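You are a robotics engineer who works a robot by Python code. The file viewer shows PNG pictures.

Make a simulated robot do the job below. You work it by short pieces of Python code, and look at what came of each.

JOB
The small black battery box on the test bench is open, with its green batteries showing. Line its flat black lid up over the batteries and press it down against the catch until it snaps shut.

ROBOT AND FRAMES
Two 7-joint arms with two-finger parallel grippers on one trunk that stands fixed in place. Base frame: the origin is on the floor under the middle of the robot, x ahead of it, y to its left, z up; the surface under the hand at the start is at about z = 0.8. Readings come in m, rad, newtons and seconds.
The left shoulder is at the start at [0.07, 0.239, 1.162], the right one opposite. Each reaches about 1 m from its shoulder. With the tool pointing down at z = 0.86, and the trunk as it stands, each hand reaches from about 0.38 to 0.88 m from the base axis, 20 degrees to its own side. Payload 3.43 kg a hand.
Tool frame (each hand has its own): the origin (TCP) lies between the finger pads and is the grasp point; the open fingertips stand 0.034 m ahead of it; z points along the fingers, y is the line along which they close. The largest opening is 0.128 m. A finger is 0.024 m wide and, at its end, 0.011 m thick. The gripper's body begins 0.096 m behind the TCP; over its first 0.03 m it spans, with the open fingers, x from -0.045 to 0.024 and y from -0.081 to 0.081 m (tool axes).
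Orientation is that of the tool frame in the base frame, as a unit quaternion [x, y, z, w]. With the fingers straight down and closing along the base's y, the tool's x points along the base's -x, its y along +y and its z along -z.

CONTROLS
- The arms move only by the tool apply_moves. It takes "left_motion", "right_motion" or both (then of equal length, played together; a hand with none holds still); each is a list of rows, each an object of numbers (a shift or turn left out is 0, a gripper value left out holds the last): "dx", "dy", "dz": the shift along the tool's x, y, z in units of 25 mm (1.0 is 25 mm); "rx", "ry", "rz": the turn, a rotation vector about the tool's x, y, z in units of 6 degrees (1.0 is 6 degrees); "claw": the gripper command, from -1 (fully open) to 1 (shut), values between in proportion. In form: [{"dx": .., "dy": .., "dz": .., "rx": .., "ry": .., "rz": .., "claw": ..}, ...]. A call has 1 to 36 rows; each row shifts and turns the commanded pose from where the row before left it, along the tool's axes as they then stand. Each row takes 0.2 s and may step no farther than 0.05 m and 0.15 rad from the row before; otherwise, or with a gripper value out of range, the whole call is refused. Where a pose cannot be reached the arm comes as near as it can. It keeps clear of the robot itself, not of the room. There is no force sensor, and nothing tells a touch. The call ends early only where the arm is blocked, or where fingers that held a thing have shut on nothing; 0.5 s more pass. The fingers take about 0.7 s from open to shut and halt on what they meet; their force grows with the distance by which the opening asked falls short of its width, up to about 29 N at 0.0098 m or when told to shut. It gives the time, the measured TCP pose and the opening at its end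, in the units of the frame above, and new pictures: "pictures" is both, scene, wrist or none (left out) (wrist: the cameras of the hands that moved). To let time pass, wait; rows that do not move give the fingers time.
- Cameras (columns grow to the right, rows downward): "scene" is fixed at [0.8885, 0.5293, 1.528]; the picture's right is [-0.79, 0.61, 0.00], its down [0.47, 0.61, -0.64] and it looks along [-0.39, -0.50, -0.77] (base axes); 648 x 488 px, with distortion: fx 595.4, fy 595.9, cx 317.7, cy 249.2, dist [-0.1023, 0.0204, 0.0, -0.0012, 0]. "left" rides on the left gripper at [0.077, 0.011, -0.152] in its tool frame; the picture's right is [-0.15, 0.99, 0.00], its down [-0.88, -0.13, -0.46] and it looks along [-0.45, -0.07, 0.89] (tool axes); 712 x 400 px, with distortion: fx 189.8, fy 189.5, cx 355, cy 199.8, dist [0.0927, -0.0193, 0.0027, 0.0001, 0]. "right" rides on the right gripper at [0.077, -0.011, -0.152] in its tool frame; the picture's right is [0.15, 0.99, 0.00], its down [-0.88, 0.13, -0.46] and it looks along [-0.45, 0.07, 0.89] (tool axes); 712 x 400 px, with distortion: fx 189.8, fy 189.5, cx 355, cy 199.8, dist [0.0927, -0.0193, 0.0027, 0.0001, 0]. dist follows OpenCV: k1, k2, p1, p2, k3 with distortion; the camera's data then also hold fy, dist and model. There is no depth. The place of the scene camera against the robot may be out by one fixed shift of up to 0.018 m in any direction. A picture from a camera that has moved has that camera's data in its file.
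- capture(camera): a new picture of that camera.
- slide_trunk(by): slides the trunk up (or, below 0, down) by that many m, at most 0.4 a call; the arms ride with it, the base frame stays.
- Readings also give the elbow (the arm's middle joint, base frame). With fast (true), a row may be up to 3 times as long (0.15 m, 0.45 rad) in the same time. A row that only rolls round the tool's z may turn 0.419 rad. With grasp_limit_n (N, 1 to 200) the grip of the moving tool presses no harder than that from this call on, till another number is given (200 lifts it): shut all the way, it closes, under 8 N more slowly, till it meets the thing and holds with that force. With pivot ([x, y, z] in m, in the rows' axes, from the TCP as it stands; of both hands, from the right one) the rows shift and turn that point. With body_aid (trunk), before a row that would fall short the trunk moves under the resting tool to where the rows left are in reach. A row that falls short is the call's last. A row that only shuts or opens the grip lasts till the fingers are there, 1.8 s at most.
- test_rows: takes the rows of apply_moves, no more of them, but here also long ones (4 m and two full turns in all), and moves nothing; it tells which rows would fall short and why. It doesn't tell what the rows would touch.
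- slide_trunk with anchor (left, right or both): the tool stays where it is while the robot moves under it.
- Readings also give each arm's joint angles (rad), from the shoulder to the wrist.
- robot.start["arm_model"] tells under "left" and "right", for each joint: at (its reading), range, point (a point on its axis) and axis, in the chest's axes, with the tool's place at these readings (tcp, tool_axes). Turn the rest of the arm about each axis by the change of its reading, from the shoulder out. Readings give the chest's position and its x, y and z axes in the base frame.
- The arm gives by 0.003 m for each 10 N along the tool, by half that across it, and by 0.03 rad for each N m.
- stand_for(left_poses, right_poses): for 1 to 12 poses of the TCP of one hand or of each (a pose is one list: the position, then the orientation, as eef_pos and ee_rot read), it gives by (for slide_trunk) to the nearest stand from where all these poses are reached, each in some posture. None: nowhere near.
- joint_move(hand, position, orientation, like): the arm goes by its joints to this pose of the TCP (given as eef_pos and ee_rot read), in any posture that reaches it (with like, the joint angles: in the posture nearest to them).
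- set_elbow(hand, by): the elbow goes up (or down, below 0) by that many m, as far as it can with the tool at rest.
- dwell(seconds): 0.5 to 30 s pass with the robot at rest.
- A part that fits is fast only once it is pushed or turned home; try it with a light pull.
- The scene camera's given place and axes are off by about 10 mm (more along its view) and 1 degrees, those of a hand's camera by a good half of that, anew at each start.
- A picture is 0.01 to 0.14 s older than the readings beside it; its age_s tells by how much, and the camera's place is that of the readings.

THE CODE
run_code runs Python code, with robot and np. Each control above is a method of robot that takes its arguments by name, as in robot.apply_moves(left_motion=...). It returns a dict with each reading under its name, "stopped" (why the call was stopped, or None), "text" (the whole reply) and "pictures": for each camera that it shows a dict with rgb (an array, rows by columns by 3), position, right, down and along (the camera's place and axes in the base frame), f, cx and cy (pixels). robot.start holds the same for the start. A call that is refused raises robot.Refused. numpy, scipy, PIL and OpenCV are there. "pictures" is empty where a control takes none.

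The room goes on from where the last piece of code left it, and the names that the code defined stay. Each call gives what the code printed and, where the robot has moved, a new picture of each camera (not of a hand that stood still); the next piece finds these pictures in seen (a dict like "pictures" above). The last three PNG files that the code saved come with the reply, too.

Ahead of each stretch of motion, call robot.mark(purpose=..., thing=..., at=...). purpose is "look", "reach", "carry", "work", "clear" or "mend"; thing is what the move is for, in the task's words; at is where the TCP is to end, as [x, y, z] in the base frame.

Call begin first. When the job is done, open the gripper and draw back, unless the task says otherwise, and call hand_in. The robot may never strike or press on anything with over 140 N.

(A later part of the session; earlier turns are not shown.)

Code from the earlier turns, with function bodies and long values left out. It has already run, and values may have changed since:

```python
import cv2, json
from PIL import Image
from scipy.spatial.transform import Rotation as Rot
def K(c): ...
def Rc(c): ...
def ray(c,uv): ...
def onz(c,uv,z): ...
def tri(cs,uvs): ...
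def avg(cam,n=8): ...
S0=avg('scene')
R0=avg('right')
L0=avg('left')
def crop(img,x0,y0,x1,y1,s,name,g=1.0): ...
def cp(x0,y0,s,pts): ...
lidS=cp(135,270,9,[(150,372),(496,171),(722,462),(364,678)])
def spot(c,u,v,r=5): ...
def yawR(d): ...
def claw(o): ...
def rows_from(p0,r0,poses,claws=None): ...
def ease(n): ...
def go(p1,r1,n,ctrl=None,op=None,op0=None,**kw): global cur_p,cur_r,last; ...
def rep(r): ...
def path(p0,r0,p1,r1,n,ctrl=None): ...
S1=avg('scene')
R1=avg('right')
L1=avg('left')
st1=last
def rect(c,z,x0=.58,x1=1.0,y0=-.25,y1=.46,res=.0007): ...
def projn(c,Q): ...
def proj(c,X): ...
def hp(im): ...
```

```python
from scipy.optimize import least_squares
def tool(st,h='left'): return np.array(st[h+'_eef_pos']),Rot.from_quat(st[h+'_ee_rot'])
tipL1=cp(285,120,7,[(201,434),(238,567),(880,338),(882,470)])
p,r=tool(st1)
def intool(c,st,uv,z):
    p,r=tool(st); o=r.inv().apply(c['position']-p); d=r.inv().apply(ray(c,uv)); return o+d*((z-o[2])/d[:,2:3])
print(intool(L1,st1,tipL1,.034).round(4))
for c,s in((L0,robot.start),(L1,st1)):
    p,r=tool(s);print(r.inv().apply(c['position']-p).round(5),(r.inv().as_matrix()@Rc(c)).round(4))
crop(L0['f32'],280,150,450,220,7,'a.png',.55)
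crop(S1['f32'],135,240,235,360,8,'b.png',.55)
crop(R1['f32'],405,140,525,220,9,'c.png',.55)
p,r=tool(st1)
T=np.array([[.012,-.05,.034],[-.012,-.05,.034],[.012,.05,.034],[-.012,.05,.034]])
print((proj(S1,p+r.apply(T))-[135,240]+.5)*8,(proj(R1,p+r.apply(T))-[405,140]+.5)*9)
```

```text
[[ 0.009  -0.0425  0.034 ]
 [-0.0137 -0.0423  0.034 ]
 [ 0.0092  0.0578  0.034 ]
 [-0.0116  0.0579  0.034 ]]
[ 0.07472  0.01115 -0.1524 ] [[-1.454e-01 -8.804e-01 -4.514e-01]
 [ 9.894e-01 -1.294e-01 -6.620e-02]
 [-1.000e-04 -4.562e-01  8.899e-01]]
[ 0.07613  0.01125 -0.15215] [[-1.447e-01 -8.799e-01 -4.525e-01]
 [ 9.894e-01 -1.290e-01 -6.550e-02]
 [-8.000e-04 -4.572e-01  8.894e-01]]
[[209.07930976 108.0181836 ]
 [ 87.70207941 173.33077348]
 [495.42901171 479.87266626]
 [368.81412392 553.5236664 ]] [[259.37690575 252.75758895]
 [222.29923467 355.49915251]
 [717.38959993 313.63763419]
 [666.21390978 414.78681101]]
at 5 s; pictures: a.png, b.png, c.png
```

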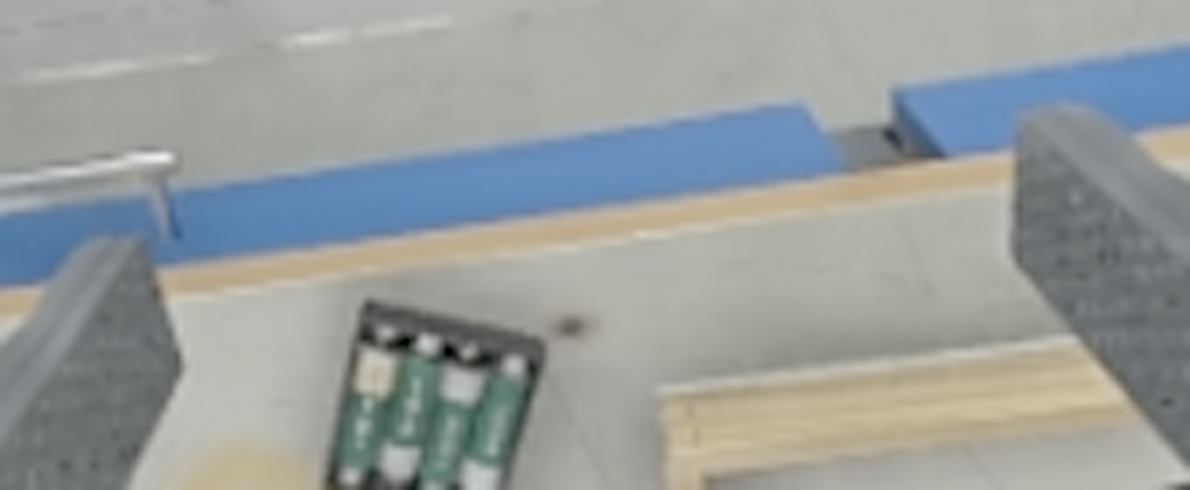

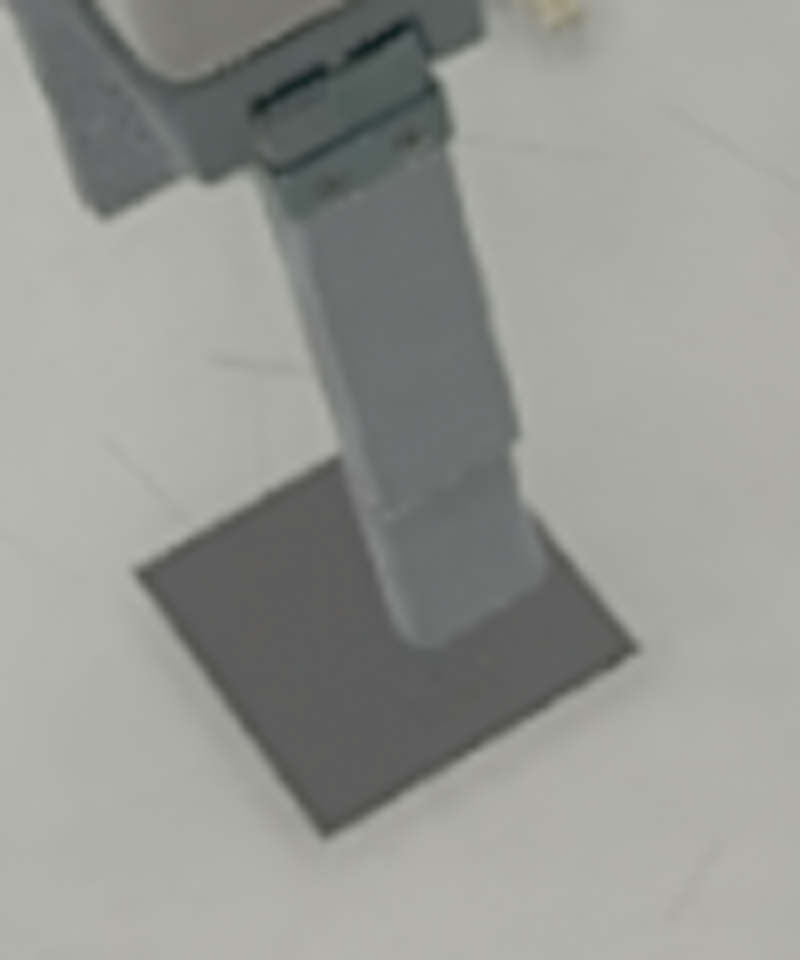

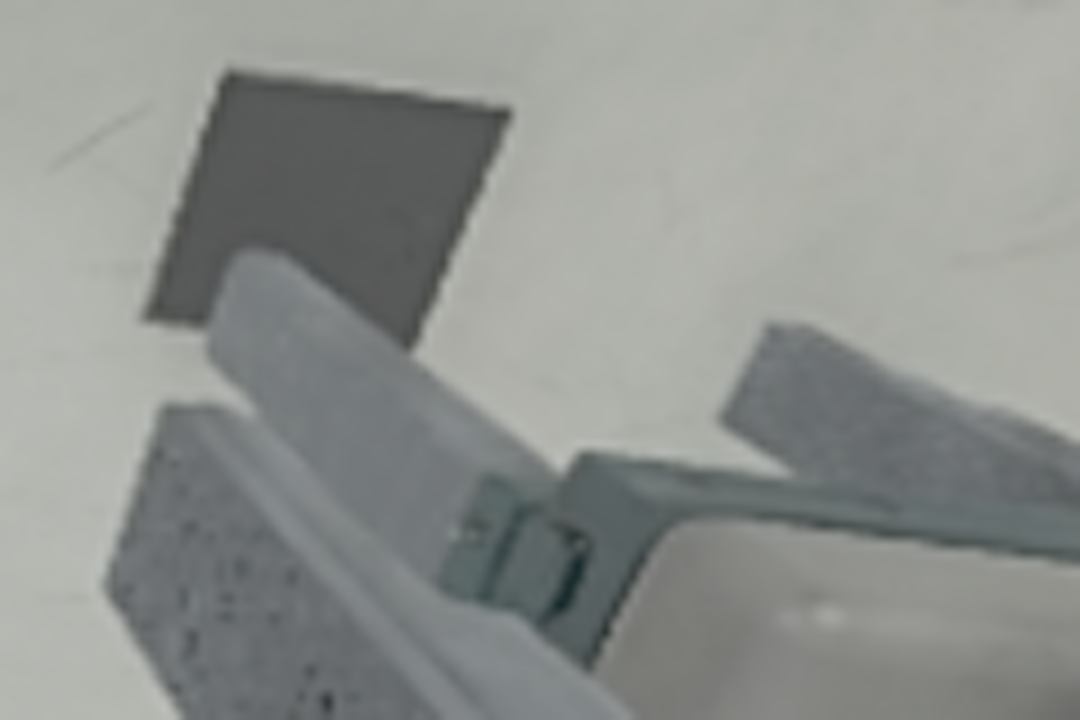

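```python
def ortho(M):
    U,_,Vt=np.linalg.svd(M);return U@Vt
def corr(c,x,fs=0.):
    R=ortho(Rc(c)); d=dict(c); d['position']=np.array(c['position'])+R@x[:3]; R2=R@Rot.from_rotvec(x[3:6]).as_matrix()
    d['right'],d['down'],d['along']=R2.T; d['f']=c['f']*(1+fs); d['fy']=c['fy']*(1+fs); return d
Mt=np.array([.0765,.0112,-.1522]);MR=ortho(np.array([[-.145,-.880,-.452],[.9894,-.129,-.066],[0,-.4567,.8896]]))
def toolof(c):
    R=ortho(Rc(c))@MR.T; return np.array(c['position'])-R@Mt,R
fpx=[(160,52),(130,112),(125,152),(246,177),(305,232),(345,80),(420,90),(455,70),(560,88),(594,147),(669,114),(705,178),(645,222),(520,226),(509,298),(482,375),(397,447),(685,403),(545,325),(165,312),(258,382),(77,381),(107,295),(940,60),(735,135),(595,490),(508,561),(330,530),(415,410),(790,228),(610,277),(285,140),(70,195)]
F0=np.array([[.58+v*.0007,-.25+u*.0007] for u,v in fpx]); fuvS=proj(S0,np.c_[F0,np.full(len(F0),.798)])
def patch(c,xy,z,h,res=.0007):
    n=np.arange(-h,h+1)*res;X,Y=np.meshgrid(xy[0]+n,xy[1]+n,indexing='ij')
    Q=(np.c_[X.ravel(),Y.ravel(),np.full(X.size,z)]-c['position'])@Rc(c); uv=projn(c,Q)
    uv[(Q[:,2]<.01)|(np.hypot(Q[:,0],Q[:,1])/np.abs(Q[:,2])>2.1)]=-100
    m=uv.reshape(*X.shape,2).astype(np.float32)
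    im=cv2.remap(c['f32'].astype(np.float32),m[...,0],m[...,1],cv2.INTER_CUBIC)
    g=im.mean(2);hh=cv2.GaussianBlur(g,(0,0),1.6)/(cv2.GaussianBlur(g,(0,0),6)+.01)-1
    return np.clip(hh,-.3,.3).astype(np.float32)
def match(cref,c,z,s,thr=.6,uvs=None):
    out={}
    uvs=fuvS if uvs is None else uvs
    Fw=onz(cref,uvs,z)
    for i,xy in enumerate(Fw):
        h=14 if i in(3,10,23) else 26
        a=patch(cref,xy,z,h+10)[10:-10,10:-10];b=patch(c,xy,z,h+s+10)[10:-10,10:-10]
        m=cv2.matchTemplate(b,a,cv2.TM_CCOEFF_NORMED);j,k=np.unravel_index(np.argmax(m),m.shape)
        if m[j,k]<thr or j in(0,2*s) or k in(0,2*s): continue
        g=np.array([m[j+1,k]-m[j-1,k],m[j,k+1]-m[j,k-1]])/2
        hxy=(m[j+1,k+1]+m[j-1,k-1]-m[j+1,k-1]-m[j-1,k+1])/4
        H=np.array([[m[j+1,k]+m[j-1,k]-2*m[j,k],hxy],[hxy,m[j,k+1]+m[j,k-1]-2*m[j,k]]])
        if np.linalg.eigvalsh(-H).min()<=1e-4: continue
        d=np.clip(-np.linalg.solve(H,g),-1,1)
        X=xy+np.r_[(np.array([j,k])-s+d)*.0007,0]
        ev,V=np.linalg.eigh(-H); W=V@np.diag(np.sqrt(ev/ev.max()))@V.T
        out[i]=(proj(c,X)[0],float(m[j,k]),W)
    return out
views={'S0':('s',S0),'R0':('r',R0),'L0':('l',L0),'L1':('l',L1),'R1':('r',R1)}
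obs={'S0':{i:(fuvS[i],1,np.eye(2)) for i in range(len(F0))}}
for k in('R0','L0','L1','R1'): obs[k]=match(S0,views[k][1],.798,30); print(k,{i:round(v[1],2) for i,v in obs[k].items()})
# fingertip obs: (view, left-hand view giving the tool pose, opening, sx, sy, uv, sigma px)
tipL0=cp(280,150,7,[(141,236),(186,368),(1016,117),(1010,255)])
sg=[(1,-1),(-1,-1),(1,1),(-1,1)]
tips=[('L1','L1',.1001,*sg[i],tipL1[i],.5) for i in range(4)]+[('L0','L0',.1279,*sg[i],tipL0[i],.5) for i in range(4)]
q=cp(405,140,9,[(768,320),(719,420)]);tips+=[('R1','L1',.1001,1,1,q[0],.7),('R1','L1',.1001,-1,1,q[1],.7)]
q=cp(135,240,8,[(105,222)]);tips+=[('S0','L1',.1001,-1,-1,q[0],.7)]
def BA(x0=None,verbose=True):
    global cal
    hv=[k for k in views if views[k][0]!='s'];nF=len(F0)
    def unpack(x):
        m={'s':x[0:6],'r':x[6:12],'l':x[12:18]};fs=dict(zip('srl',x[18:21]));z=x[21];hw=x[22];tl=x[23:25]
        F=x[25:25+2*nF].reshape(-1,2);pn=dict(zip(hv,x[25+2*nF:].reshape(-1,6)))
        base={k:(corr(c,pn[k]) if k in pn else c) for k,(t,c) in views.items()}
        cams={k:corr(base[k],m[t],fs[t]) for k,(t,c) in views.items()}
        return m,fs,z,hw,tl,F,pn,base,cams
    def res(x,parts=False):
        m,fs,z,hw,tl,F,pn,base,cams=unpack(x);R={}
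        for k,o in obs.items():
            if not o: continue
            ii=list(o);uv=np.array([o[i][0] for i in ii]);X=onz(cams[k],uv,z)
            W=np.array([o[i][2] for i in ii]); sig=.25*np.linalg.norm(X-cams[k]['position'],axis=1,keepdims=True)/cams[k]['f']
            R[k]=(np.einsum('nij,nj->ni',W,X[:,:2]-F[ii])/sig).ravel()
        t=[]
        for v,lv,o,sx,sy,uv,s in tips:
            p,Rt=toolof(base[lv]);t.append((proj(cams[v],p+Rt@[sx*hw,sy*o/2,.034])[0]-uv)/s)
        R['tips']=np.concatenate(t)
        pr=[m['s'][:3]/.01,m['s'][3:]/.012,m['r'][:3]/.004,m['r'][3:]/.007,m['l'][:3]/.004,m['l'][3:]/.007,x[18:21]/.004,[(hw-.0115)/.001],tl/.001]
        for k in hv: pr+= [pn[k][:3]/.0006,pn[k][3:]/.0015]
        R['prior']=np.concatenate(pr)
        return R if parts else np.concatenate(list(R.values()))
    x=np.r_[np.zeros(21),.798,.0115,0,0,F0.ravel(),np.zeros(6*len(hv))]
    if x0 is not None: x[:len(x0)]=x0
    s=least_squares(res,x,loss='soft_l1',f_scale=2,x_scale=.001)
    m,fs,z,hw,tl,F,pn,base,cams=unpack(s.x);C=np.linalg.inv(s.jac.T@s.jac)
    cal=dict(m=m,fs=fs,z=z,hw=hw,F=F,pn=pn,base=base,cams=cams,x=s.x,C=C)
    if verbose:
        for k in m: print(k,(m[k][:3]*1e3).round(1),np.degrees(m[k][3:]).round(2),round(fs[k],4))
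        print('z',round(z,4),'+-',np.sqrt(C[21,21]).round(4),'hw',round(hw,4))
        print({k:(len(v)//2,round(float(np.sqrt(np.mean(v**2))),2)) for k,v in res(s.x,True).items()})
        for k in pn: print(k,(pn[k][:3]*1e3).round(1),np.degrees(pn[k][3:]).round(2))
BA()
for k in('R0','L0','L1','R1'): obs[k]=match(cal['cams']['S0'],cal['cams'][k],cal['z'],6)
BA(cal['x'])
```

```text
R0 {1: 0.95, 2: 0.94, 3: 0.99, 4: 0.96, 5: 0.89, 6: 0.88, 7: 0.9, 8: 0.93, 9: 0.9, 10: 0.99, 11: 0.94, 12: 0.9, 13: 0.9, 14: 0.88, 18: 0.84, 19: 0.89, 20: 0.92, 21: 0.95, 22: 0.94, 24: 0.95, 27: 0.84, 29: 0.92, 30: 0.88, 31: 0.88, 32: 0.81}
L0 {1: 0.89, 2: 0.89, 3: 0.99, 4: 0.89, 5: 0.89, 6: 0.82, 7: 0.76, 11: 0.9, 19: 0.64, 21: 0.82, 22: 0.81, 23: 0.98, 24: 0.93, 29: 0.7, 31: 0.71, 32: 0.82}
L1 {0: 0.95, 1: 0.96, 2: 0.96, 3: 1.0, 4: 0.95, 5: 0.94, 6: 0.92, 7: 0.93, 8: 0.93, 9: 0.96, 10: 0.99, 11: 0.97, 12: 0.97, 13: 0.94, 15: 0.96, 16: 0.87, 19: 0.93, 21: 0.96, 22: 0.96, 24: 0.98, 28: 0.86, 29: 0.93, 30: 0.96, 31: 0.89, 32: 0.92}
R1 {1: 0.95, 2: 0.94, 3: 0.99, 4: 0.96, 5: 0.89, 6: 0.91, 7: 0.92, 8: 0.93, 9: 0.9, 10: 0.99, 11: 0.94, 12: 0.9, 13: 0.88, 19: 0.87, 20: 0.92, 21: 0.93, 22: 0.94, 24: 0.96, 27: 0.82, 29: 0.91, 31: 0.87, 32: 0.87}
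s [-6.2  1.   8.5] [0.55 0.03 0.25] 0.0013
r [ 1.  -1.  12.9] [ 0.38 -0.17  0.09] 0.0031
l [-8.2 -0.7 -0.4] [-0.1   0.13  0.01] 0.0003
z 0.7983 +- 0.001 hw 0.0111
{'S0': (33, 0.15), 'R0': (25, 0.17), 'L0': (16, 0.23), 'L1': (25, 0.18), 'R1': (22, 0.15), 'tips': (11, 0.76), 'prior': (24, 0.68)}
R0 [ 0.3 -0.1 -0.1] [0.04 0.04 0.04]
L0 [0.2 0.2 0.1] [-0.03  0.06 -0.05]
L1 [-0.2 -0.1 -0.3] [ 0.02 -0.03  0.  ]
R1 [-0.3  0.1  0.3] [-0.02 -0.05 -0.03]
s [-6.2  1.3  8.7] [0.57 0.03 0.24] 0.0011
r [ 1.1 -1.1 13. ] [ 0.37 -0.18  0.08] 0.003
l [-8.2 -0.7 -0.3] [-0.08  0.13  0.01] 0.0002
z 0.7983 +- 0.001 hw 0.0111
{'S0': (33, 0.13), 'R0': (25, 0.14), 'L0': (16, 0.23), 'L1': (25, 0.15), 'R1': (22, 0.14), 'tips': (11, 0.77), 'prior': (24, 0.68)}
R0 [ 0.3 -0.1 -0.1] [0.04 0.04 0.04]
L0 [0.2 0.2 0.1] [-0.03  0.06 -0.05]
L1 [-0.2 -0.1 -0.3] [ 0.02 -0.03 -0.  ]
R1 [-0.3  0.1  0.3] [-0.02 -0.05 -0.03]
at 5 s; pictures: none, as the robot has not moved
```

```python
from scipy.ndimage import map_coordinates
from scipy.spatial import ConvexHull
SG=np.array([[-1,-1],[1,-1],[1,1],[-1,1]])
def cub(q):  # x,y,ztop,yaw(long axis),L,W,H,(rx,ry)
    R=Rot.from_euler('z',q[3]).as_matrix()
    if len(q)>7: R=R@Rot.from_rotvec([q[7],q[8],0]).as_matrix()
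    V=np.r_[np.c_[SG*[q[4]/2,q[5]/2],np.zeros(4)],np.c_[SG*[q[4]/2,q[5]/2],np.full(4,-q[6])]]
    return V@R.T+q[:3]
def edges(c,q,rng=3,dark=75,bright=95,maxsat=25):
    V=cub(q);uv=proj(c,V);Q=(V-c['position'])@Rc(c);h=ConvexHull(Q[:,:2]/Q[:,2:]).vertices;g=c['f32'].mean(2);out=[]
    for a,b in zip(h,np.roll(h,-1)):
        n=np.linalg.norm(uv[a]-uv[b])
        if n<6: continue
        for t in np.linspace(2.5/n,1-2.5/n,int(n/1.5)):
            X=V[a]+(V[b]-V[a])*t;u=proj(c,X)[0];d=proj(c,X+(V[b]-V[a])*.01)[0]-u;d/=np.linalg.norm(d);nn=np.array([d[1],-d[0]])
            if nn@(u-uv.mean(0))<0: nn=-nn
            if not(6<u[0]<g.shape[1]-7 and 6<u[1]<g.shape[0]-7): continue
            s=np.arange(-rng-2.5,rng+2.51,.1);pp=u+s[:,None]*nn;v=map_coordinates(g,[pp[:,1],pp[:,0]],order=1)
            gr=v[10:]-v[:-10];j=np.argmax(gr[20:-20])+25
            lo=v[j-15:j].min();hi=v[j:j+16].max()
            if lo>dark or hi<bright or hi-lo<25: continue
            k=j-15+np.argmin(v[j-15:j]);
            while v[k+1]<(lo+hi)/2:k+=1
            out.append((a,b,u+nn*(s[k]+.1*((lo+hi)/2-v[k])/(v[k+1]-v[k]))))
    return out
def eres(c,q,E):
    if not E: return np.zeros(0)
    V=cub(q);a=np.array([e[0] for e in E]);b=np.array([e[1] for e in E]);uv=np.array([e[2] for e in E]);d=ray(c,uv)
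    A=V[a];D=V[b]-V[a];w=A-c['position']
    Dp=D-d*(D*d).sum(1,keepdims=True);wp=w-d*(w*d).sum(1,keepdims=True);t=-(Dp*wp).sum(1)/(Dp*Dp).sum(1)
    X=A+D*t[:,None];u=proj(c,X);tt=proj(c,X+D*.01)-u;tt/=np.linalg.norm(tt,axis=1,keepdims=True);nn=np.c_[tt[:,1],-tt[:,0]]
    nn*=np.sign((nn*(u-proj(c,V).mean(0))).sum(1))[:,None]
    return ((uv-u)*nn).sum(1)
def fitcub(cams,q0,prior,it=3,bias0=0,bs=.15,**kw):
    q=np.r_[q0,bias0]
    for i in range(it):
        Es=[edges(c,q[:-1],rng=4 if i==0 else 1.5,**kw) for c in cams]
        s=least_squares(lambda x:np.concatenate([(eres(c,x[:-1],E)-x[-1])/.3 for c,E in zip(cams,Es)]+[prior(x),[(x[-1]-bias0)/bs]]),q,loss='soft_l1',x_scale=.001);q=s.x
    sd=np.sqrt(np.diag(np.linalg.pinv(s.jac.T@s.jac)))
    print('fit',(q[:3]*1e3).round(1),'yaw',np.degrees(q[3]).round(2),'size',(q[4:7]*1e3).round(1),'tilt',np.degrees(q[7:-1]).round(2),'bias',q[-1].round(2),'sd',(sd*1e3).round(1))
    print('  ',[(len(E),round(float(np.median(np.abs(eres(c,q[:-1],E)-q[-1]))),2)) for c,E in zip(cams,Es) if E])
    return q[:-1],Es
C=cal['cams']
lid,El=fitcub([C[k] for k in('S0','R0','L1','L0')],[.752,.035,.803,np.pi/2,.072,.065,.002],lambda x:[(x[6]-.002)/.001])
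box,Eb=fitcub([C[k] for k in('S0','R0','L0','L1')],[.646,.346,.817,np.radians(157.4),.071,.064,.018],lambda x:[(x[2]-x[6]-cal['z'])/.001])
def show(c,qs,name,pad=15,g=.55,size=900,Es=None):
    uv=np.concatenate([proj(c,cub(q)) for q in qs]);x0,y0=np.maximum(uv.min(0)-pad,0).astype(int);x1,y1=(uv.max(0)+pad).astype(int)
    s=max(1,int(size/max(x1-x0,y1-y0)));im=cv2.resize(c['f32'][y0:y1,x0:x1].astype(np.float32),None,fx=s,fy=s,interpolation=cv2.INTER_CUBIC)
    im=np.ascontiguousarray((255*(np.clip(im,0,255)/255)**g).astype(np.uint8))
    for q,col in zip(qs,[(255,0,0),(0,255,255),(255,255,0)]):
        V=cub(q)
        for a,b in [(0,1),(1,2),(2,3),(3,0),(4,5),(5,6),(6,7),(7,4),(0,4),(1,5),(2,6),(3,7)]:
            pts=(proj(c,np.linspace(V[a],V[b],10))-[x0,y0]+.5)*s-.5;cv2.polylines(im,[np.round(pts).astype(np.int32)],False,col,1)
    for e in Es or []: cv2.circle(im,tuple(int(v) for v in np.round((e[2]-[x0,y0]+.5)*s-.5)),2,(0,255,0),-1)
    Image.fromarray(im).save(name)
show(C['S0'],[box],'a.png');show(C['L1'],[box],'b.png');show(C['S0'],[lid],'c.png')
print(toolof(cal['base']['L1']))
```

```text
fit [752.6 350.6 800. ] yaw 89.64 size [732.6  65.5   1.6] tilt [] bias -0.0 sd [ 0.2  0.9  0.2  0.7  1.9  0.2  0.4 41.3]
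   [(108, 0.07), (74, 0.1), (63, 0.12), (37, 0.27)]
fit [646.2 338.7 814.3] yaw 157.33 size [71.5 65.4 16. ] tilt [] bias -0.07 sd [ 0.1  0.1  0.1  2.2  0.2  0.3  0.3 64.5]
   [(59, 0.11), (88, 0.1), (64, 0.11), (44, 0.1)]
(array([0.75302125, 0.02709257, 0.91602812]), array([[-9.99996198e-01,  2.01154688e-03, -1.88642971e-03],
       [ 2.01135552e-03,  9.99997972e-01,  1.03334457e-04],
       [ 1.88663374e-03,  9.95397837e-05, -9.99998215e-01]]))
at 5 s; pictures: a.png, b.png, c.png
```

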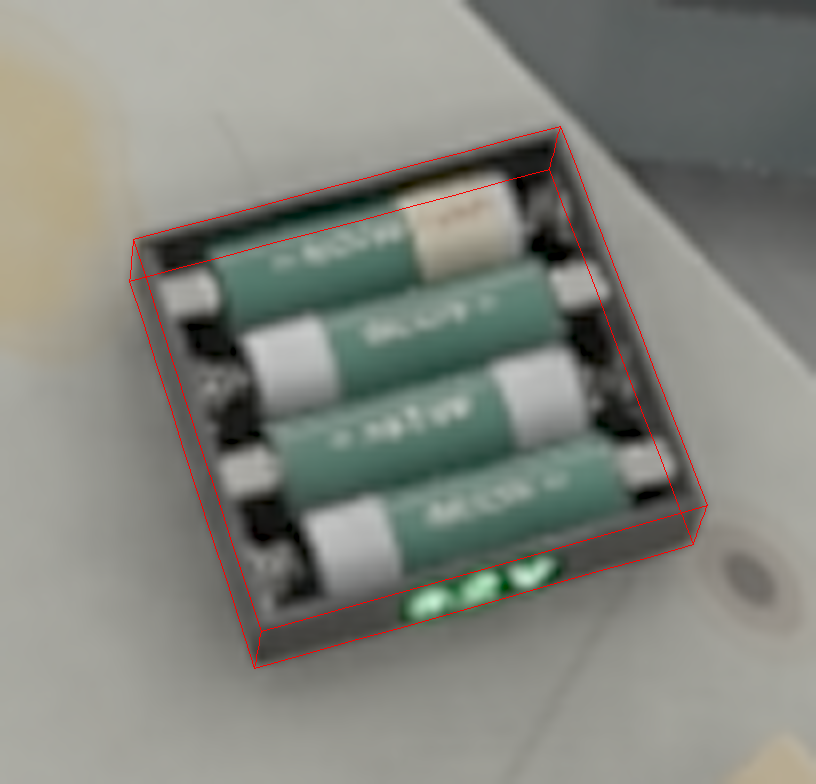

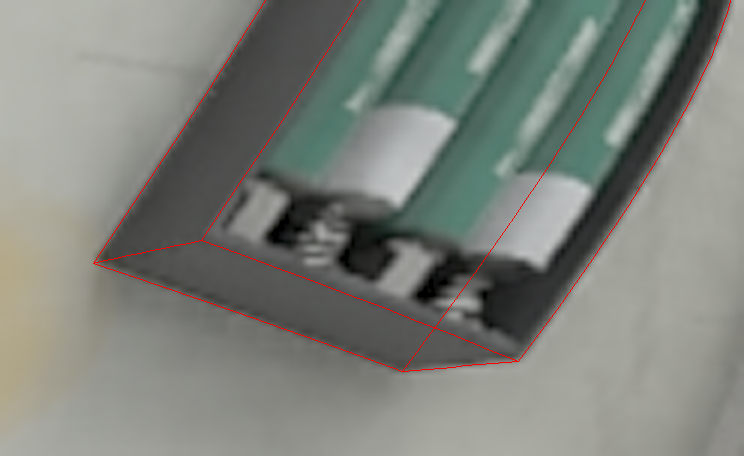

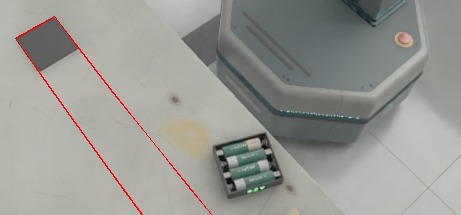

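```python
print(onz(C['S0'],lidS,.8).mean(0))
lid,El=fitcub([C[k] for k in('S0','R0','L1')],[.7505,.020,.8,np.pi/2,.072,.065,.002],lambda x:[(x[6]-.002)/.001,(x[4]-.0715)/.003])
show(C['S0'],[lid],'a.png');show(C['L1'],[lid],'b.png');show(C['L0'],[lid],'c.png')
```

```text
[0.75054823 0.02066921 0.8       ]
fit [750.5  20.1 799.9] yaw 90.0 size [71.8 65.7  1.6] tilt [] bias -0.04 sd [ 0.   0.   0.2  1.6  0.3  0.3  0.3 90.4]
   [(112, 0.04), (80, 0.05), (125, 0.07)]
at 5 s; pictures: a.png, b.png, c.png
```

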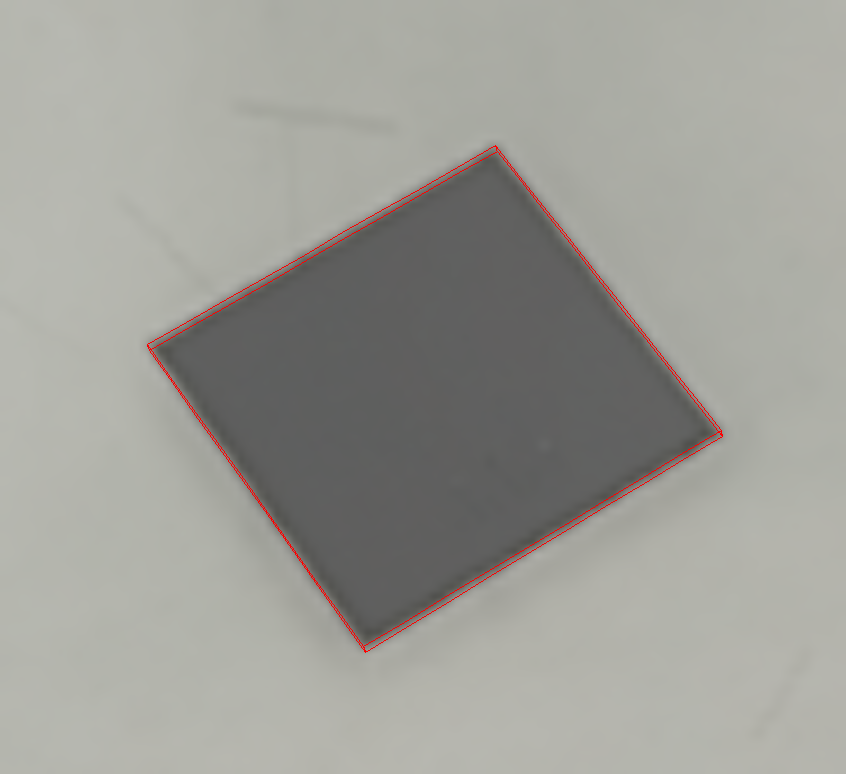

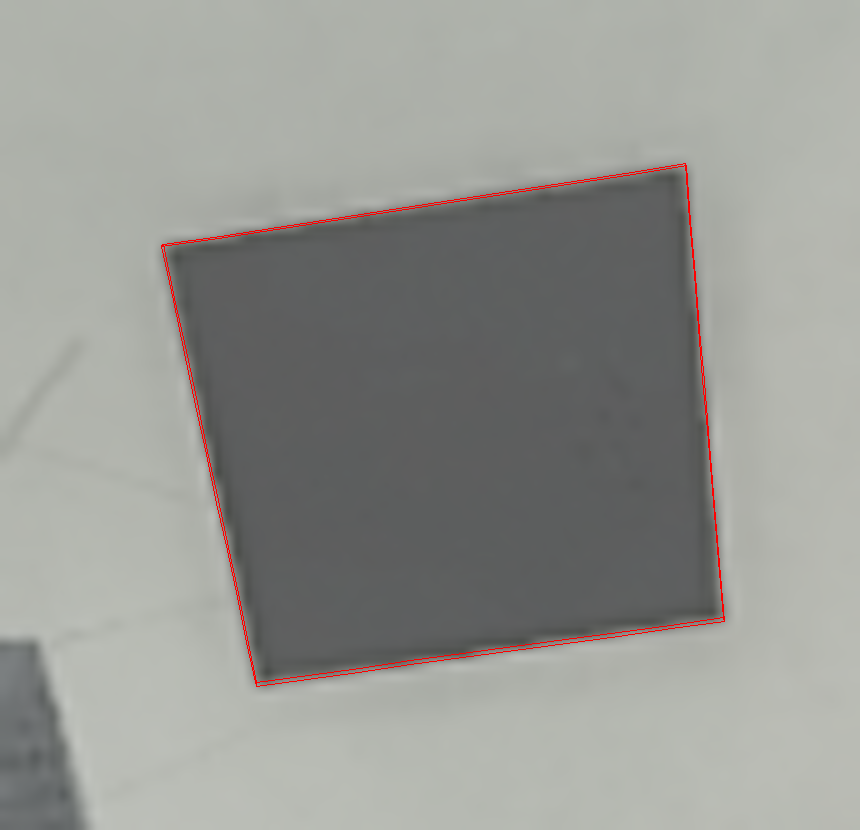

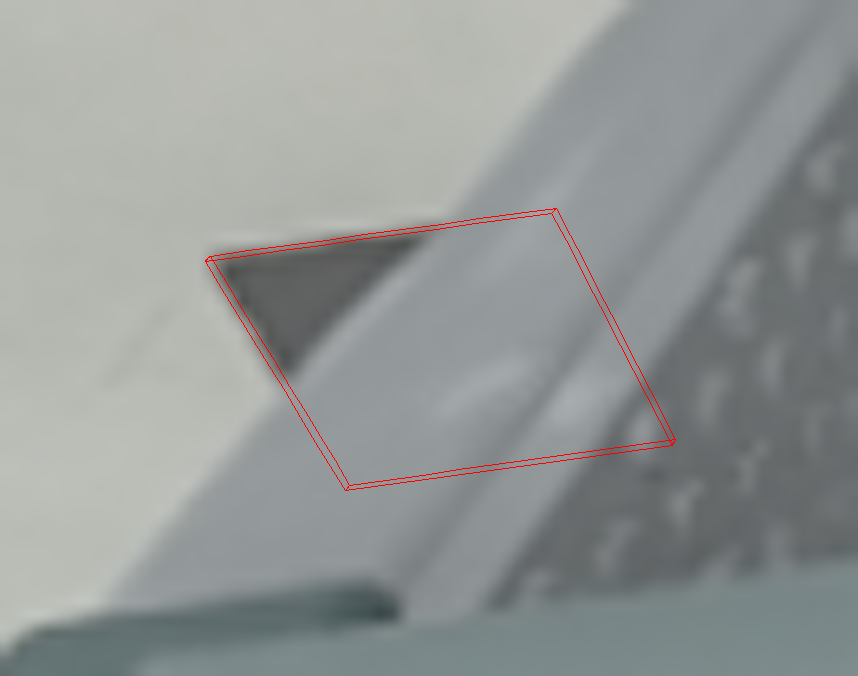

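```python
p,R=toolof(cal['base']['L1']);cur_p=p;cur_r=Rot.from_matrix(R)
robot.mark(purpose='reach',thing='flat black lid',at=[.7505,.0201,.8325])
go([.7505,.0201,.839],yawR(0),7,ctrl=[[.7505,.0201,.88]],op=.084)
S2=avg('scene');R2=avg('right');L2=avg('left');st2=last
def addview(k,t,c,s=8):
    views[k]=(t,c);obs[k]=match(cal['cams']['S0'],corr(c,cal['m'][t],cal['fs'][t]),cal['z'],s,thr=.75);print(k,len(obs[k]))
addview('L2','l',L2);addview('R2','r',R2);BA(cal['x'])
print(toolof(cal['base']['L2']))
crop(L2['f32'],295,135,435,235,8,'a.png',.55)
crop(S2['f32'],135,260,235,360,9,'b.png',.55)
crop(R2['f32'],405,130,495,200,11,'c.png',.55)
```

```text
stopped None t 6.6 pos [0.7489, 0.0204, 0.8384] err mm [-1.6  0.3 -0.6] rot err deg [ 0.11  0.23 -0.11] open 0.0841 q [1.442, 0.096, -1.559, 0.932, 1.466, -1.494, 0.838] chest [0.0069, -0.001, 1.1616]
L2 17
R2 16
s [-6.3  1.6  8.8] [0.58 0.03 0.26] 0.001
r [ 0.5 -1.3 13.2] [ 0.37 -0.2   0.09] 0.003
l [-8.1 -0.8 -0.5] [-0.11  0.12  0.04] 0.0006
z 0.7978 +- 0.0008 hw 0.0111
{'S0': (33, 0.17), 'R0': (25, 0.14), 'L0': (16, 0.23), 'L1': (25, 0.16), 'R1': (22, 0.13), 'L2': (17, 0.25), 'R2': (16, 0.13), 'tips': (11, 0.77), 'prior': (30, 0.64)}
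R0 [ 0.4 -0.2 -0.2] [0.04 0.06 0.04]
L0 [0.2 0.1 0.1] [-0.01  0.06 -0.05]
L1 [-0.5 -0.2 -0. ] [ 0.03 -0.05 -0.02]
R1 [-0.2  0.1  0.2] [-0.01 -0.04 -0.02]
L2 [ 0.3  0.2 -0.3] [-0.03  0.01  0.03]
R2 [-0.2  0.1  0.1] [-0.01 -0.03 -0.01]
(array([0.74913903, 0.01985018, 0.83827942]), array([[-9.99987775e-01,  1.95045341e-03, -4.54365889e-03],
       [ 1.94945224e-03,  9.99998075e-01,  2.24763550e-04],
       [ 4.54408853e-03,  2.15903156e-04, -9.99989652e-01]]))
at 7 s; pictures: scene, left, a.png, b.png, c.png
```

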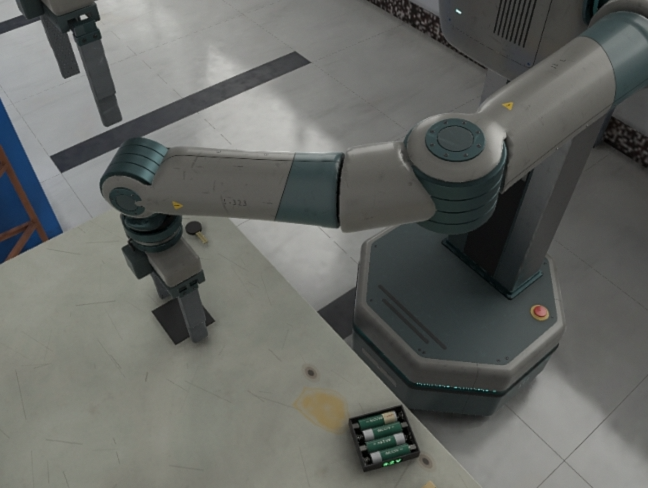

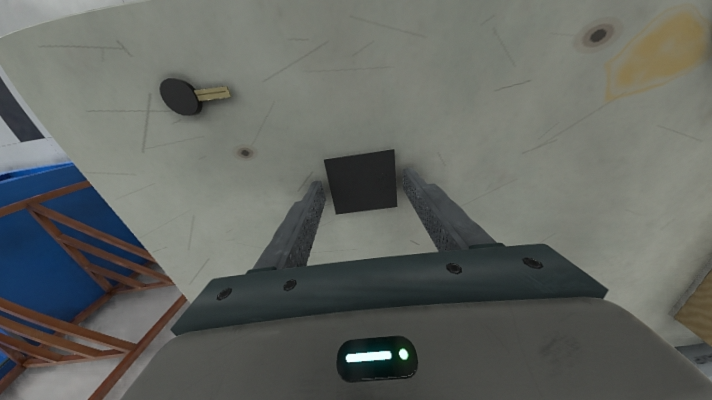

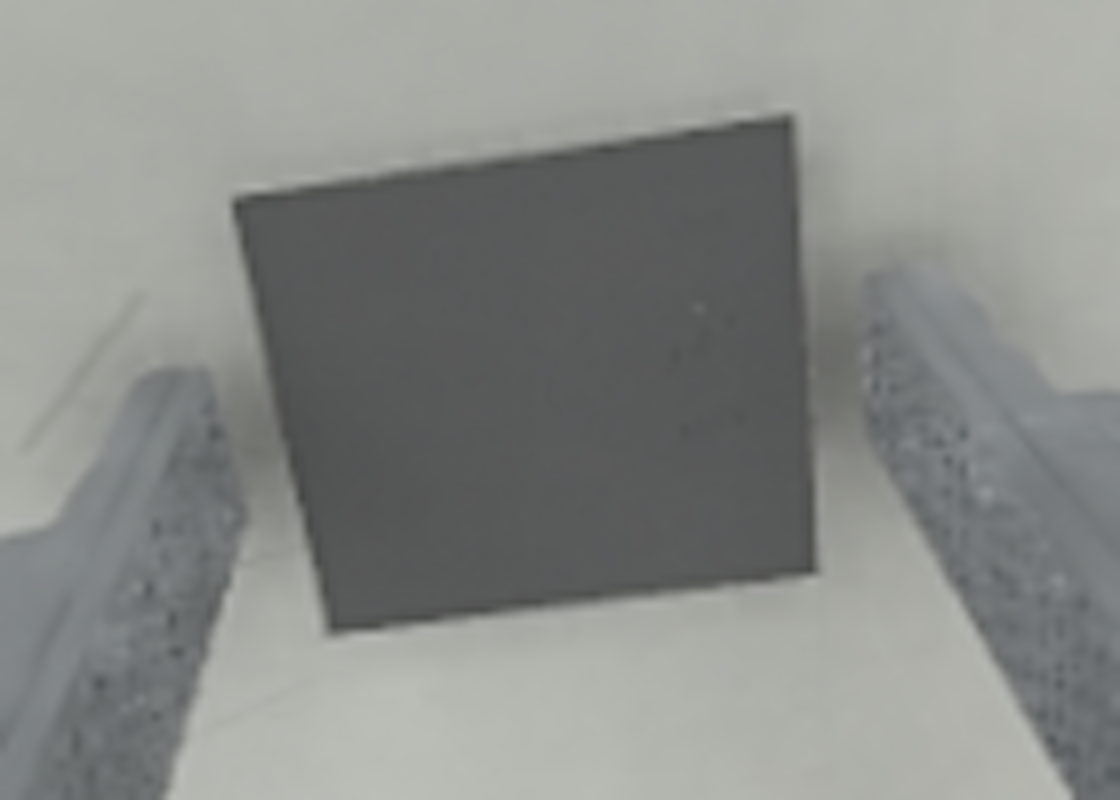

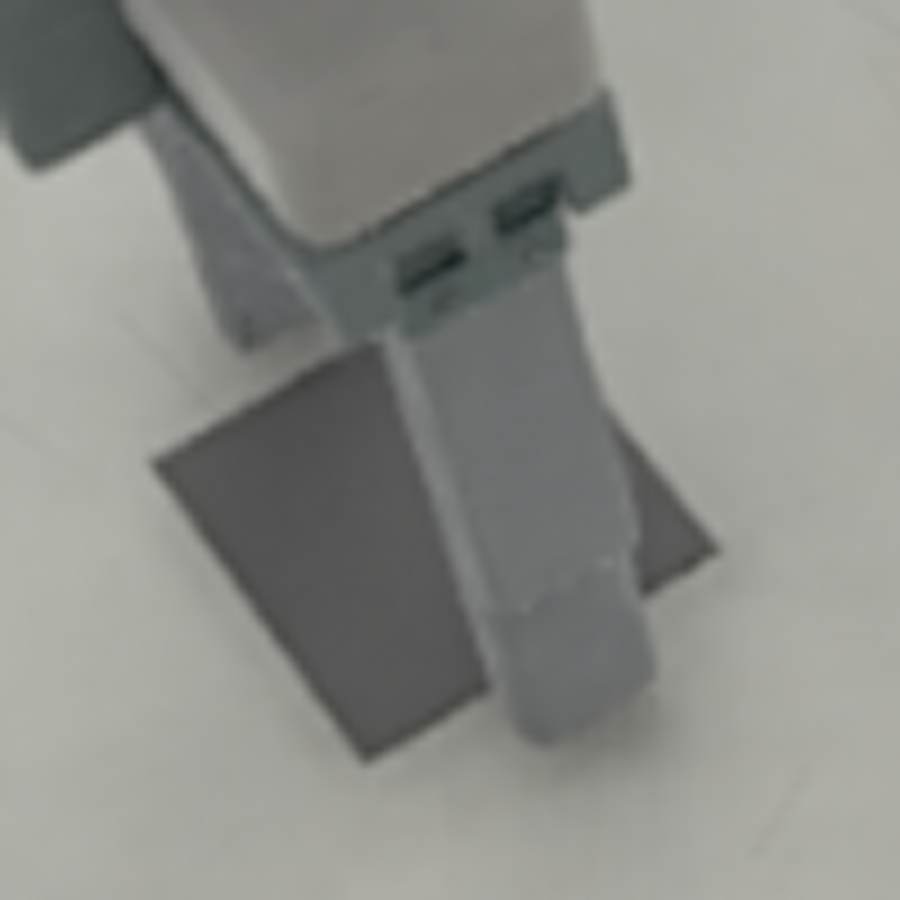

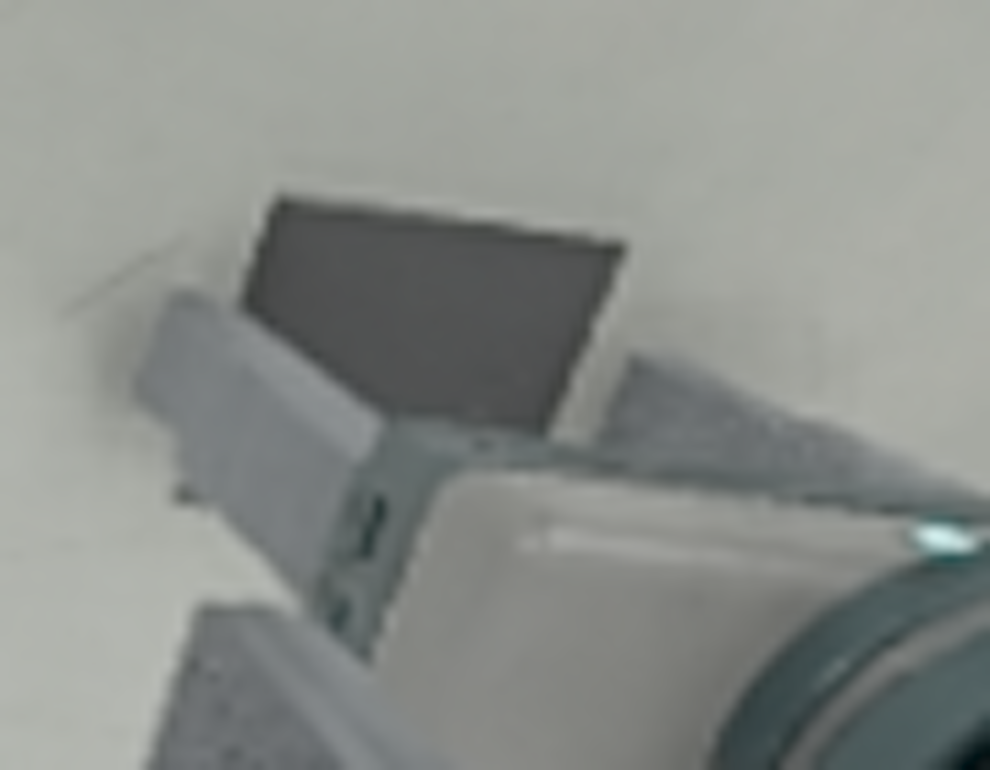

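```python
q=cp(295,135,8,[(208,367),(248,520),(864,277),(868,436)]);tips+=[('L2','L2',.0841,*sg[i],q[i],.5) for i in range(4)]
q=cp(405,130,11,[(630,352)]);tips+=[('R2','L2',.0841,1,1,q[0],.6)]
q=cp(135,260,9,[(242,356)]);tips+=[('S0','L2',.0841,-1,-1,q[0],.6)]
BA(cal['x']);C=cal['cams']
lid,El=fitcub([C[k] for k in('S0','R0','L1','L2')],lid,lambda x:[(x[6]-.002)/.001,(x[4]-.0715)/.003])
p,R=toolof(cal['base']['L2']);print(p,'gap',p[2]-.034-cal['z'])
cur_p=p;cur_r=Rot.from_matrix(R)
tgt=[lid[0],lid[1],cal['z']+.034-.0006]
robot.mark(purpose='reach',thing='flat black lid',at=[float(v) for v in tgt])
go(tgt,yawR(np.degrees(lid[3])-90),4)
L3=avg('left');st3=last
addview('L3','l',L3);BA(cal['x']);p,R=toolof(cal['base']['L3']);print(p,R.round(4),'gap',p[2]-.034-cal['z'])
crop(L3['f32'],295,135,435,235,8,'a.png',.55)
```

```text
s [-6.5  1.5  9.5] [0.58 0.05 0.27] 0.0012
r [ 0.8 -1.4 13.4] [ 0.38 -0.2   0.11] 0.003
l [-8.2 -0.9 -0.7] [-0.13  0.11  0.06] 0.0016
z 0.7981 +- 0.0007 hw 0.0112
{'S0': (33, 0.17), 'R0': (25, 0.14), 'L0': (16, 0.23), 'L1': (25, 0.17), 'R1': (22, 0.13), 'L2': (17, 0.25), 'R2': (16, 0.13), 'tips': (17, 0.72), 'prior': (30, 0.66)}
R0 [ 0.4 -0.2 -0.2] [0.04 0.06 0.04]
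L0 [0.1 0.1 0.1] [-0.02  0.05 -0.06]
L1 [-0.4 -0.3 -0. ] [ 0.04 -0.05 -0.02]
R1 [-0.2  0.1  0.2] [-0.01 -0.04 -0.02]
L2 [ 0.3  0.2 -0.3] [-0.03  0.02  0.03]
R2 [-0.2  0.1  0.1] [-0.01 -0.03 -0.01]
fit [750.3  19.8 799.8] yaw 89.88 size [71.7 65.7  1.8] tilt [] bias -0.06 sd [ 0.   0.   0.1  1.1  0.2  0.2  0.3 65.6]
   [(112, 0.04), (80, 0.06), (125, 0.07), (116, 0.05)]
[0.7491334  0.01991872 0.83829033] gap 0.006228558208938084
stopped None t 7.7 pos [0.7507, 0.0201, 0.835] err mm [0.4 0.3 3.5] rot err deg [-0.   -0.11  0.23] open 0.0836 q [1.435, 0.094, -1.559, 0.923, 1.459, -1.485, 0.836] chest [0.0048, -0.0008, 1.162]
L3 15
s [-6.7  1.5  9.4] [0.58 0.06 0.29] 0.0013
r [ 0.7 -1.5 13.4] [ 0.38 -0.21  0.13] 0.0029
l [-8.2 -1.  -0.7] [-0.14  0.12  0.05] 0.0016
z 0.7981 +- 0.0007 hw 0.0112
{'S0': (33, 0.2), 'R0': (25, 0.14), 'L0': (16, 0.23), 'L1': (25, 0.17), 'R1': (22, 0.13), 'L2': (17, 0.23), 'R2': (16, 0.14), 'L3': (15, 0.25), 'tips': (17, 0.72), 'prior': (33, 0.64)}
R0 [ 0.4 -0.2 -0.2] [0.04 0.06 0.04]
L0 [0.1 0.2 0.1] [-0.02  0.05 -0.04]
L1 [-0.5 -0.2 -0.1] [ 0.04 -0.06  0.  ]
R1 [-0.2  0.1  0.2] [-0.01 -0.04 -0.02]
L2 [ 0.2  0.2 -0.4] [-0.02  0.    0.06]
R2 [-0.2  0.1  0.1] [-0.01 -0.03 -0.01]
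L3 [ 0.2 -0.1  0.1] [-0.01  0.03 -0.07]
[0.74987182 0.02036277 0.83414159] [[-1.0e+00 -7.0e-04 -1.0e-04]
 [-7.0e-04  1.0e+00 -1.1e-03]
 [ 1.0e-04 -1.1e-03 -1.0e+00]] gap 0.002010319850815123
at 8 s; pictures: scene, left, a.png
```

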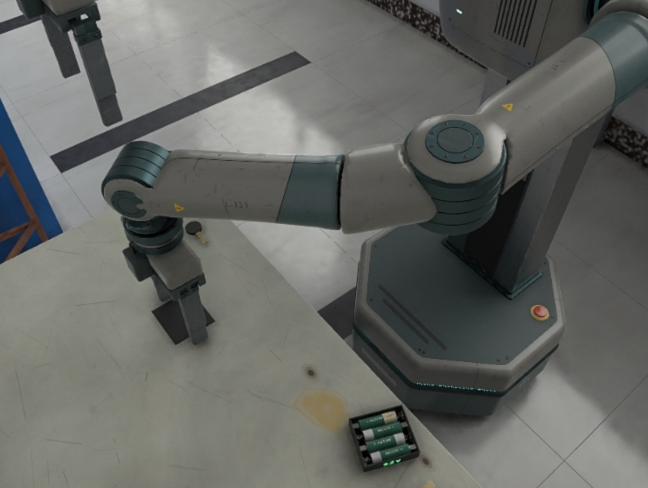

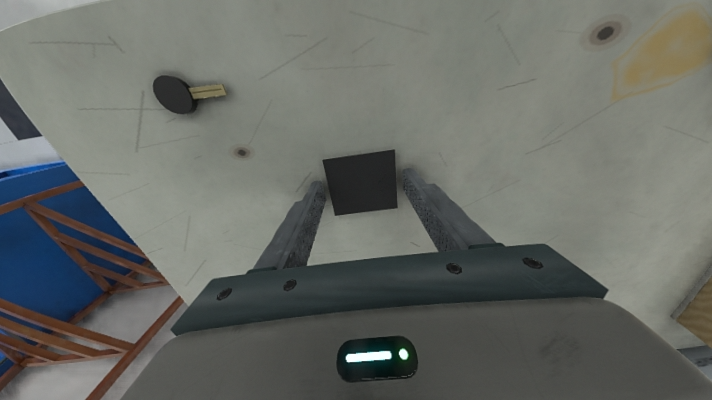

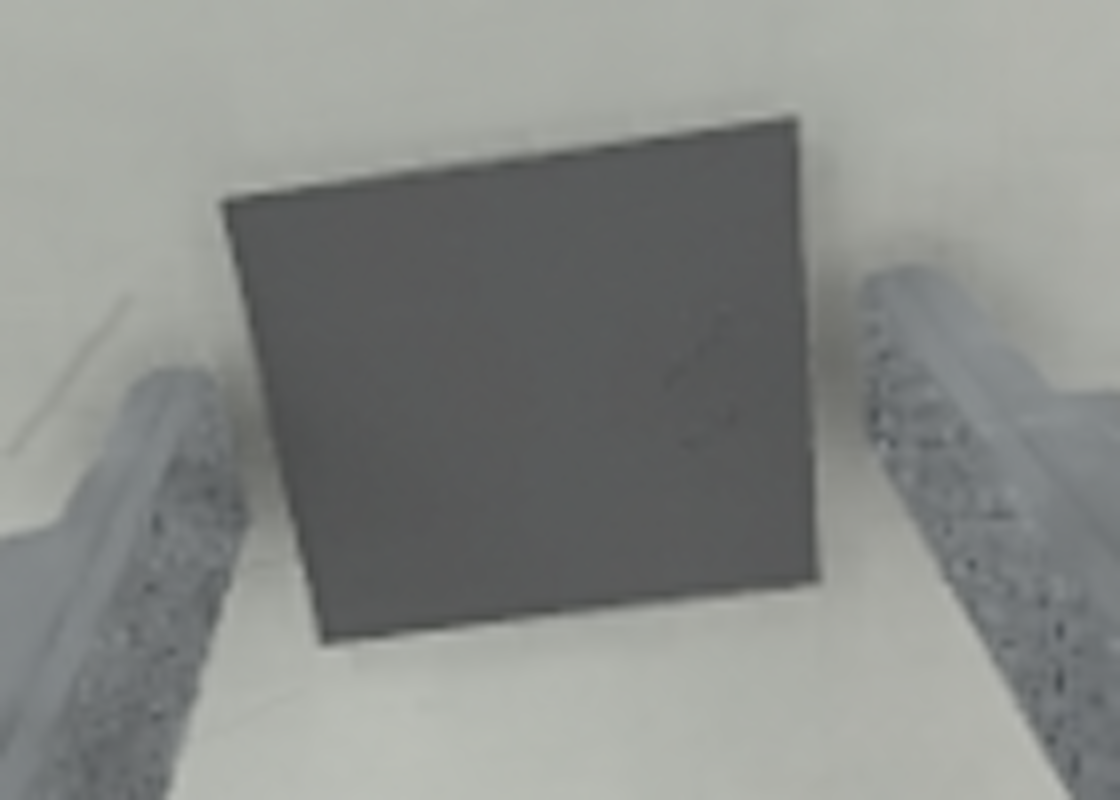

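```python
robot.mark(purpose='reach',thing='flat black lid',at=[.7503,.0198,.8335])
go(cur_p+[0,0,.0018],cur_r,1)
L4=avg('left');st4=last
addview('L4','l',L4);BA(cal['x'],False);p,R=toolof(cal['base']['L4']);print(p,R.round(4),'gap',p[2]-.034-cal['z'], toolof(cal['base']['L3'])[0])
crop(L4['f32'],295,135,435,235,8,'a.png',.55)
```

```text
stopped None t 8.1 pos [0.7509, 0.0196, 0.8351] err mm [ 0.6 -0.2  1.8] rot err deg [ 0.11 -0.    0.34] open 0.0837 q [1.436, 0.093, -1.559, 0.922, 1.459, -1.487, 0.836] chest [0.0049, -0.0008, 1.1619]
L4 15
[0.75020074 0.01984671 0.83433528] [[-1.0e+00 -2.3e-03 -4.0e-04]
 [-2.3e-03  1.0e+00 -4.0e-04]
 [ 4.0e-04 -4.0e-04 -1.0e+00]] gap 0.002096108231831706 [0.75007718 0.02033828 0.83424966]
at 8 s; pictures: scene, a.png
```

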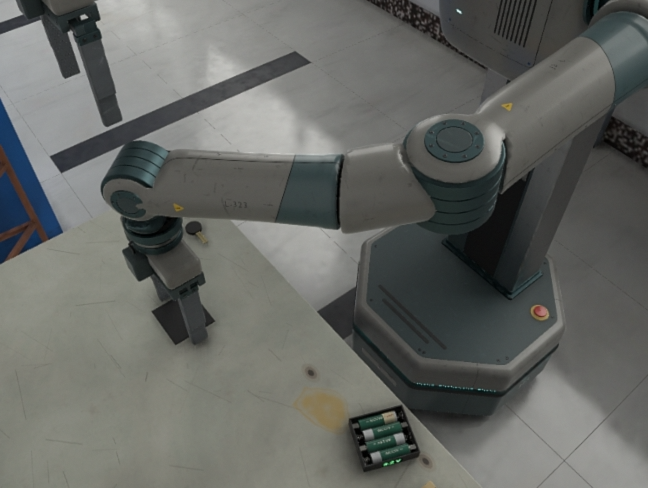

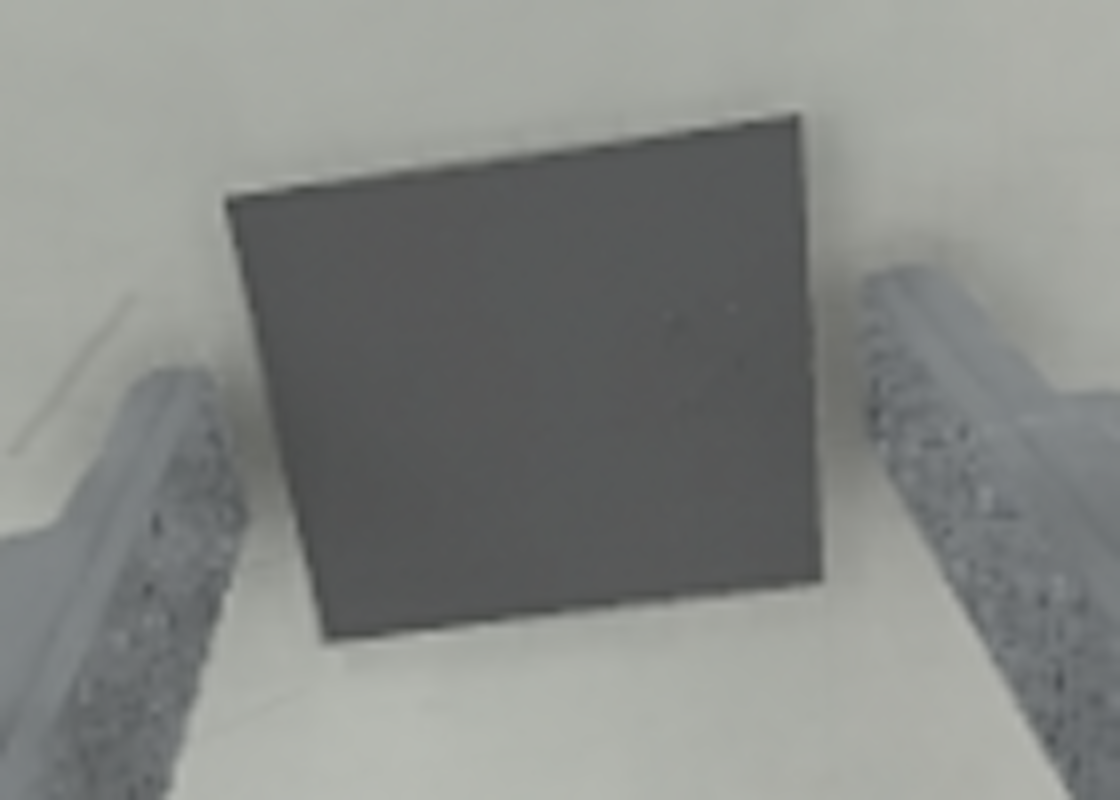

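```python
robot.mark(purpose='reach',thing='flat black lid',at=[.7503,.0198,.834])
last=robot.apply_moves(left_motion=[{'claw':1}],grasp_limit_n=12);rep(last)
L5=avg('left');st5=last;S5=avg('scene')
crop(L5['f32'],295,135,435,235,8,'a.png',.55)
crop(S5['f32'],135,260,235,360,9,'b.png',.55)
```

```text
stopped None t 9.0 pos [0.7509, 0.0199, 0.835] err mm [0.6 0.1 1.7] rot err deg [-0.   -0.11  0.12] open 0.0714 q [1.435, 0.096, -1.557, 0.927, 1.457, -1.485, 0.838] chest [0.0052, -0.0009, 1.1619]
at 9 s; pictures: scene, left, a.png, b.png
```

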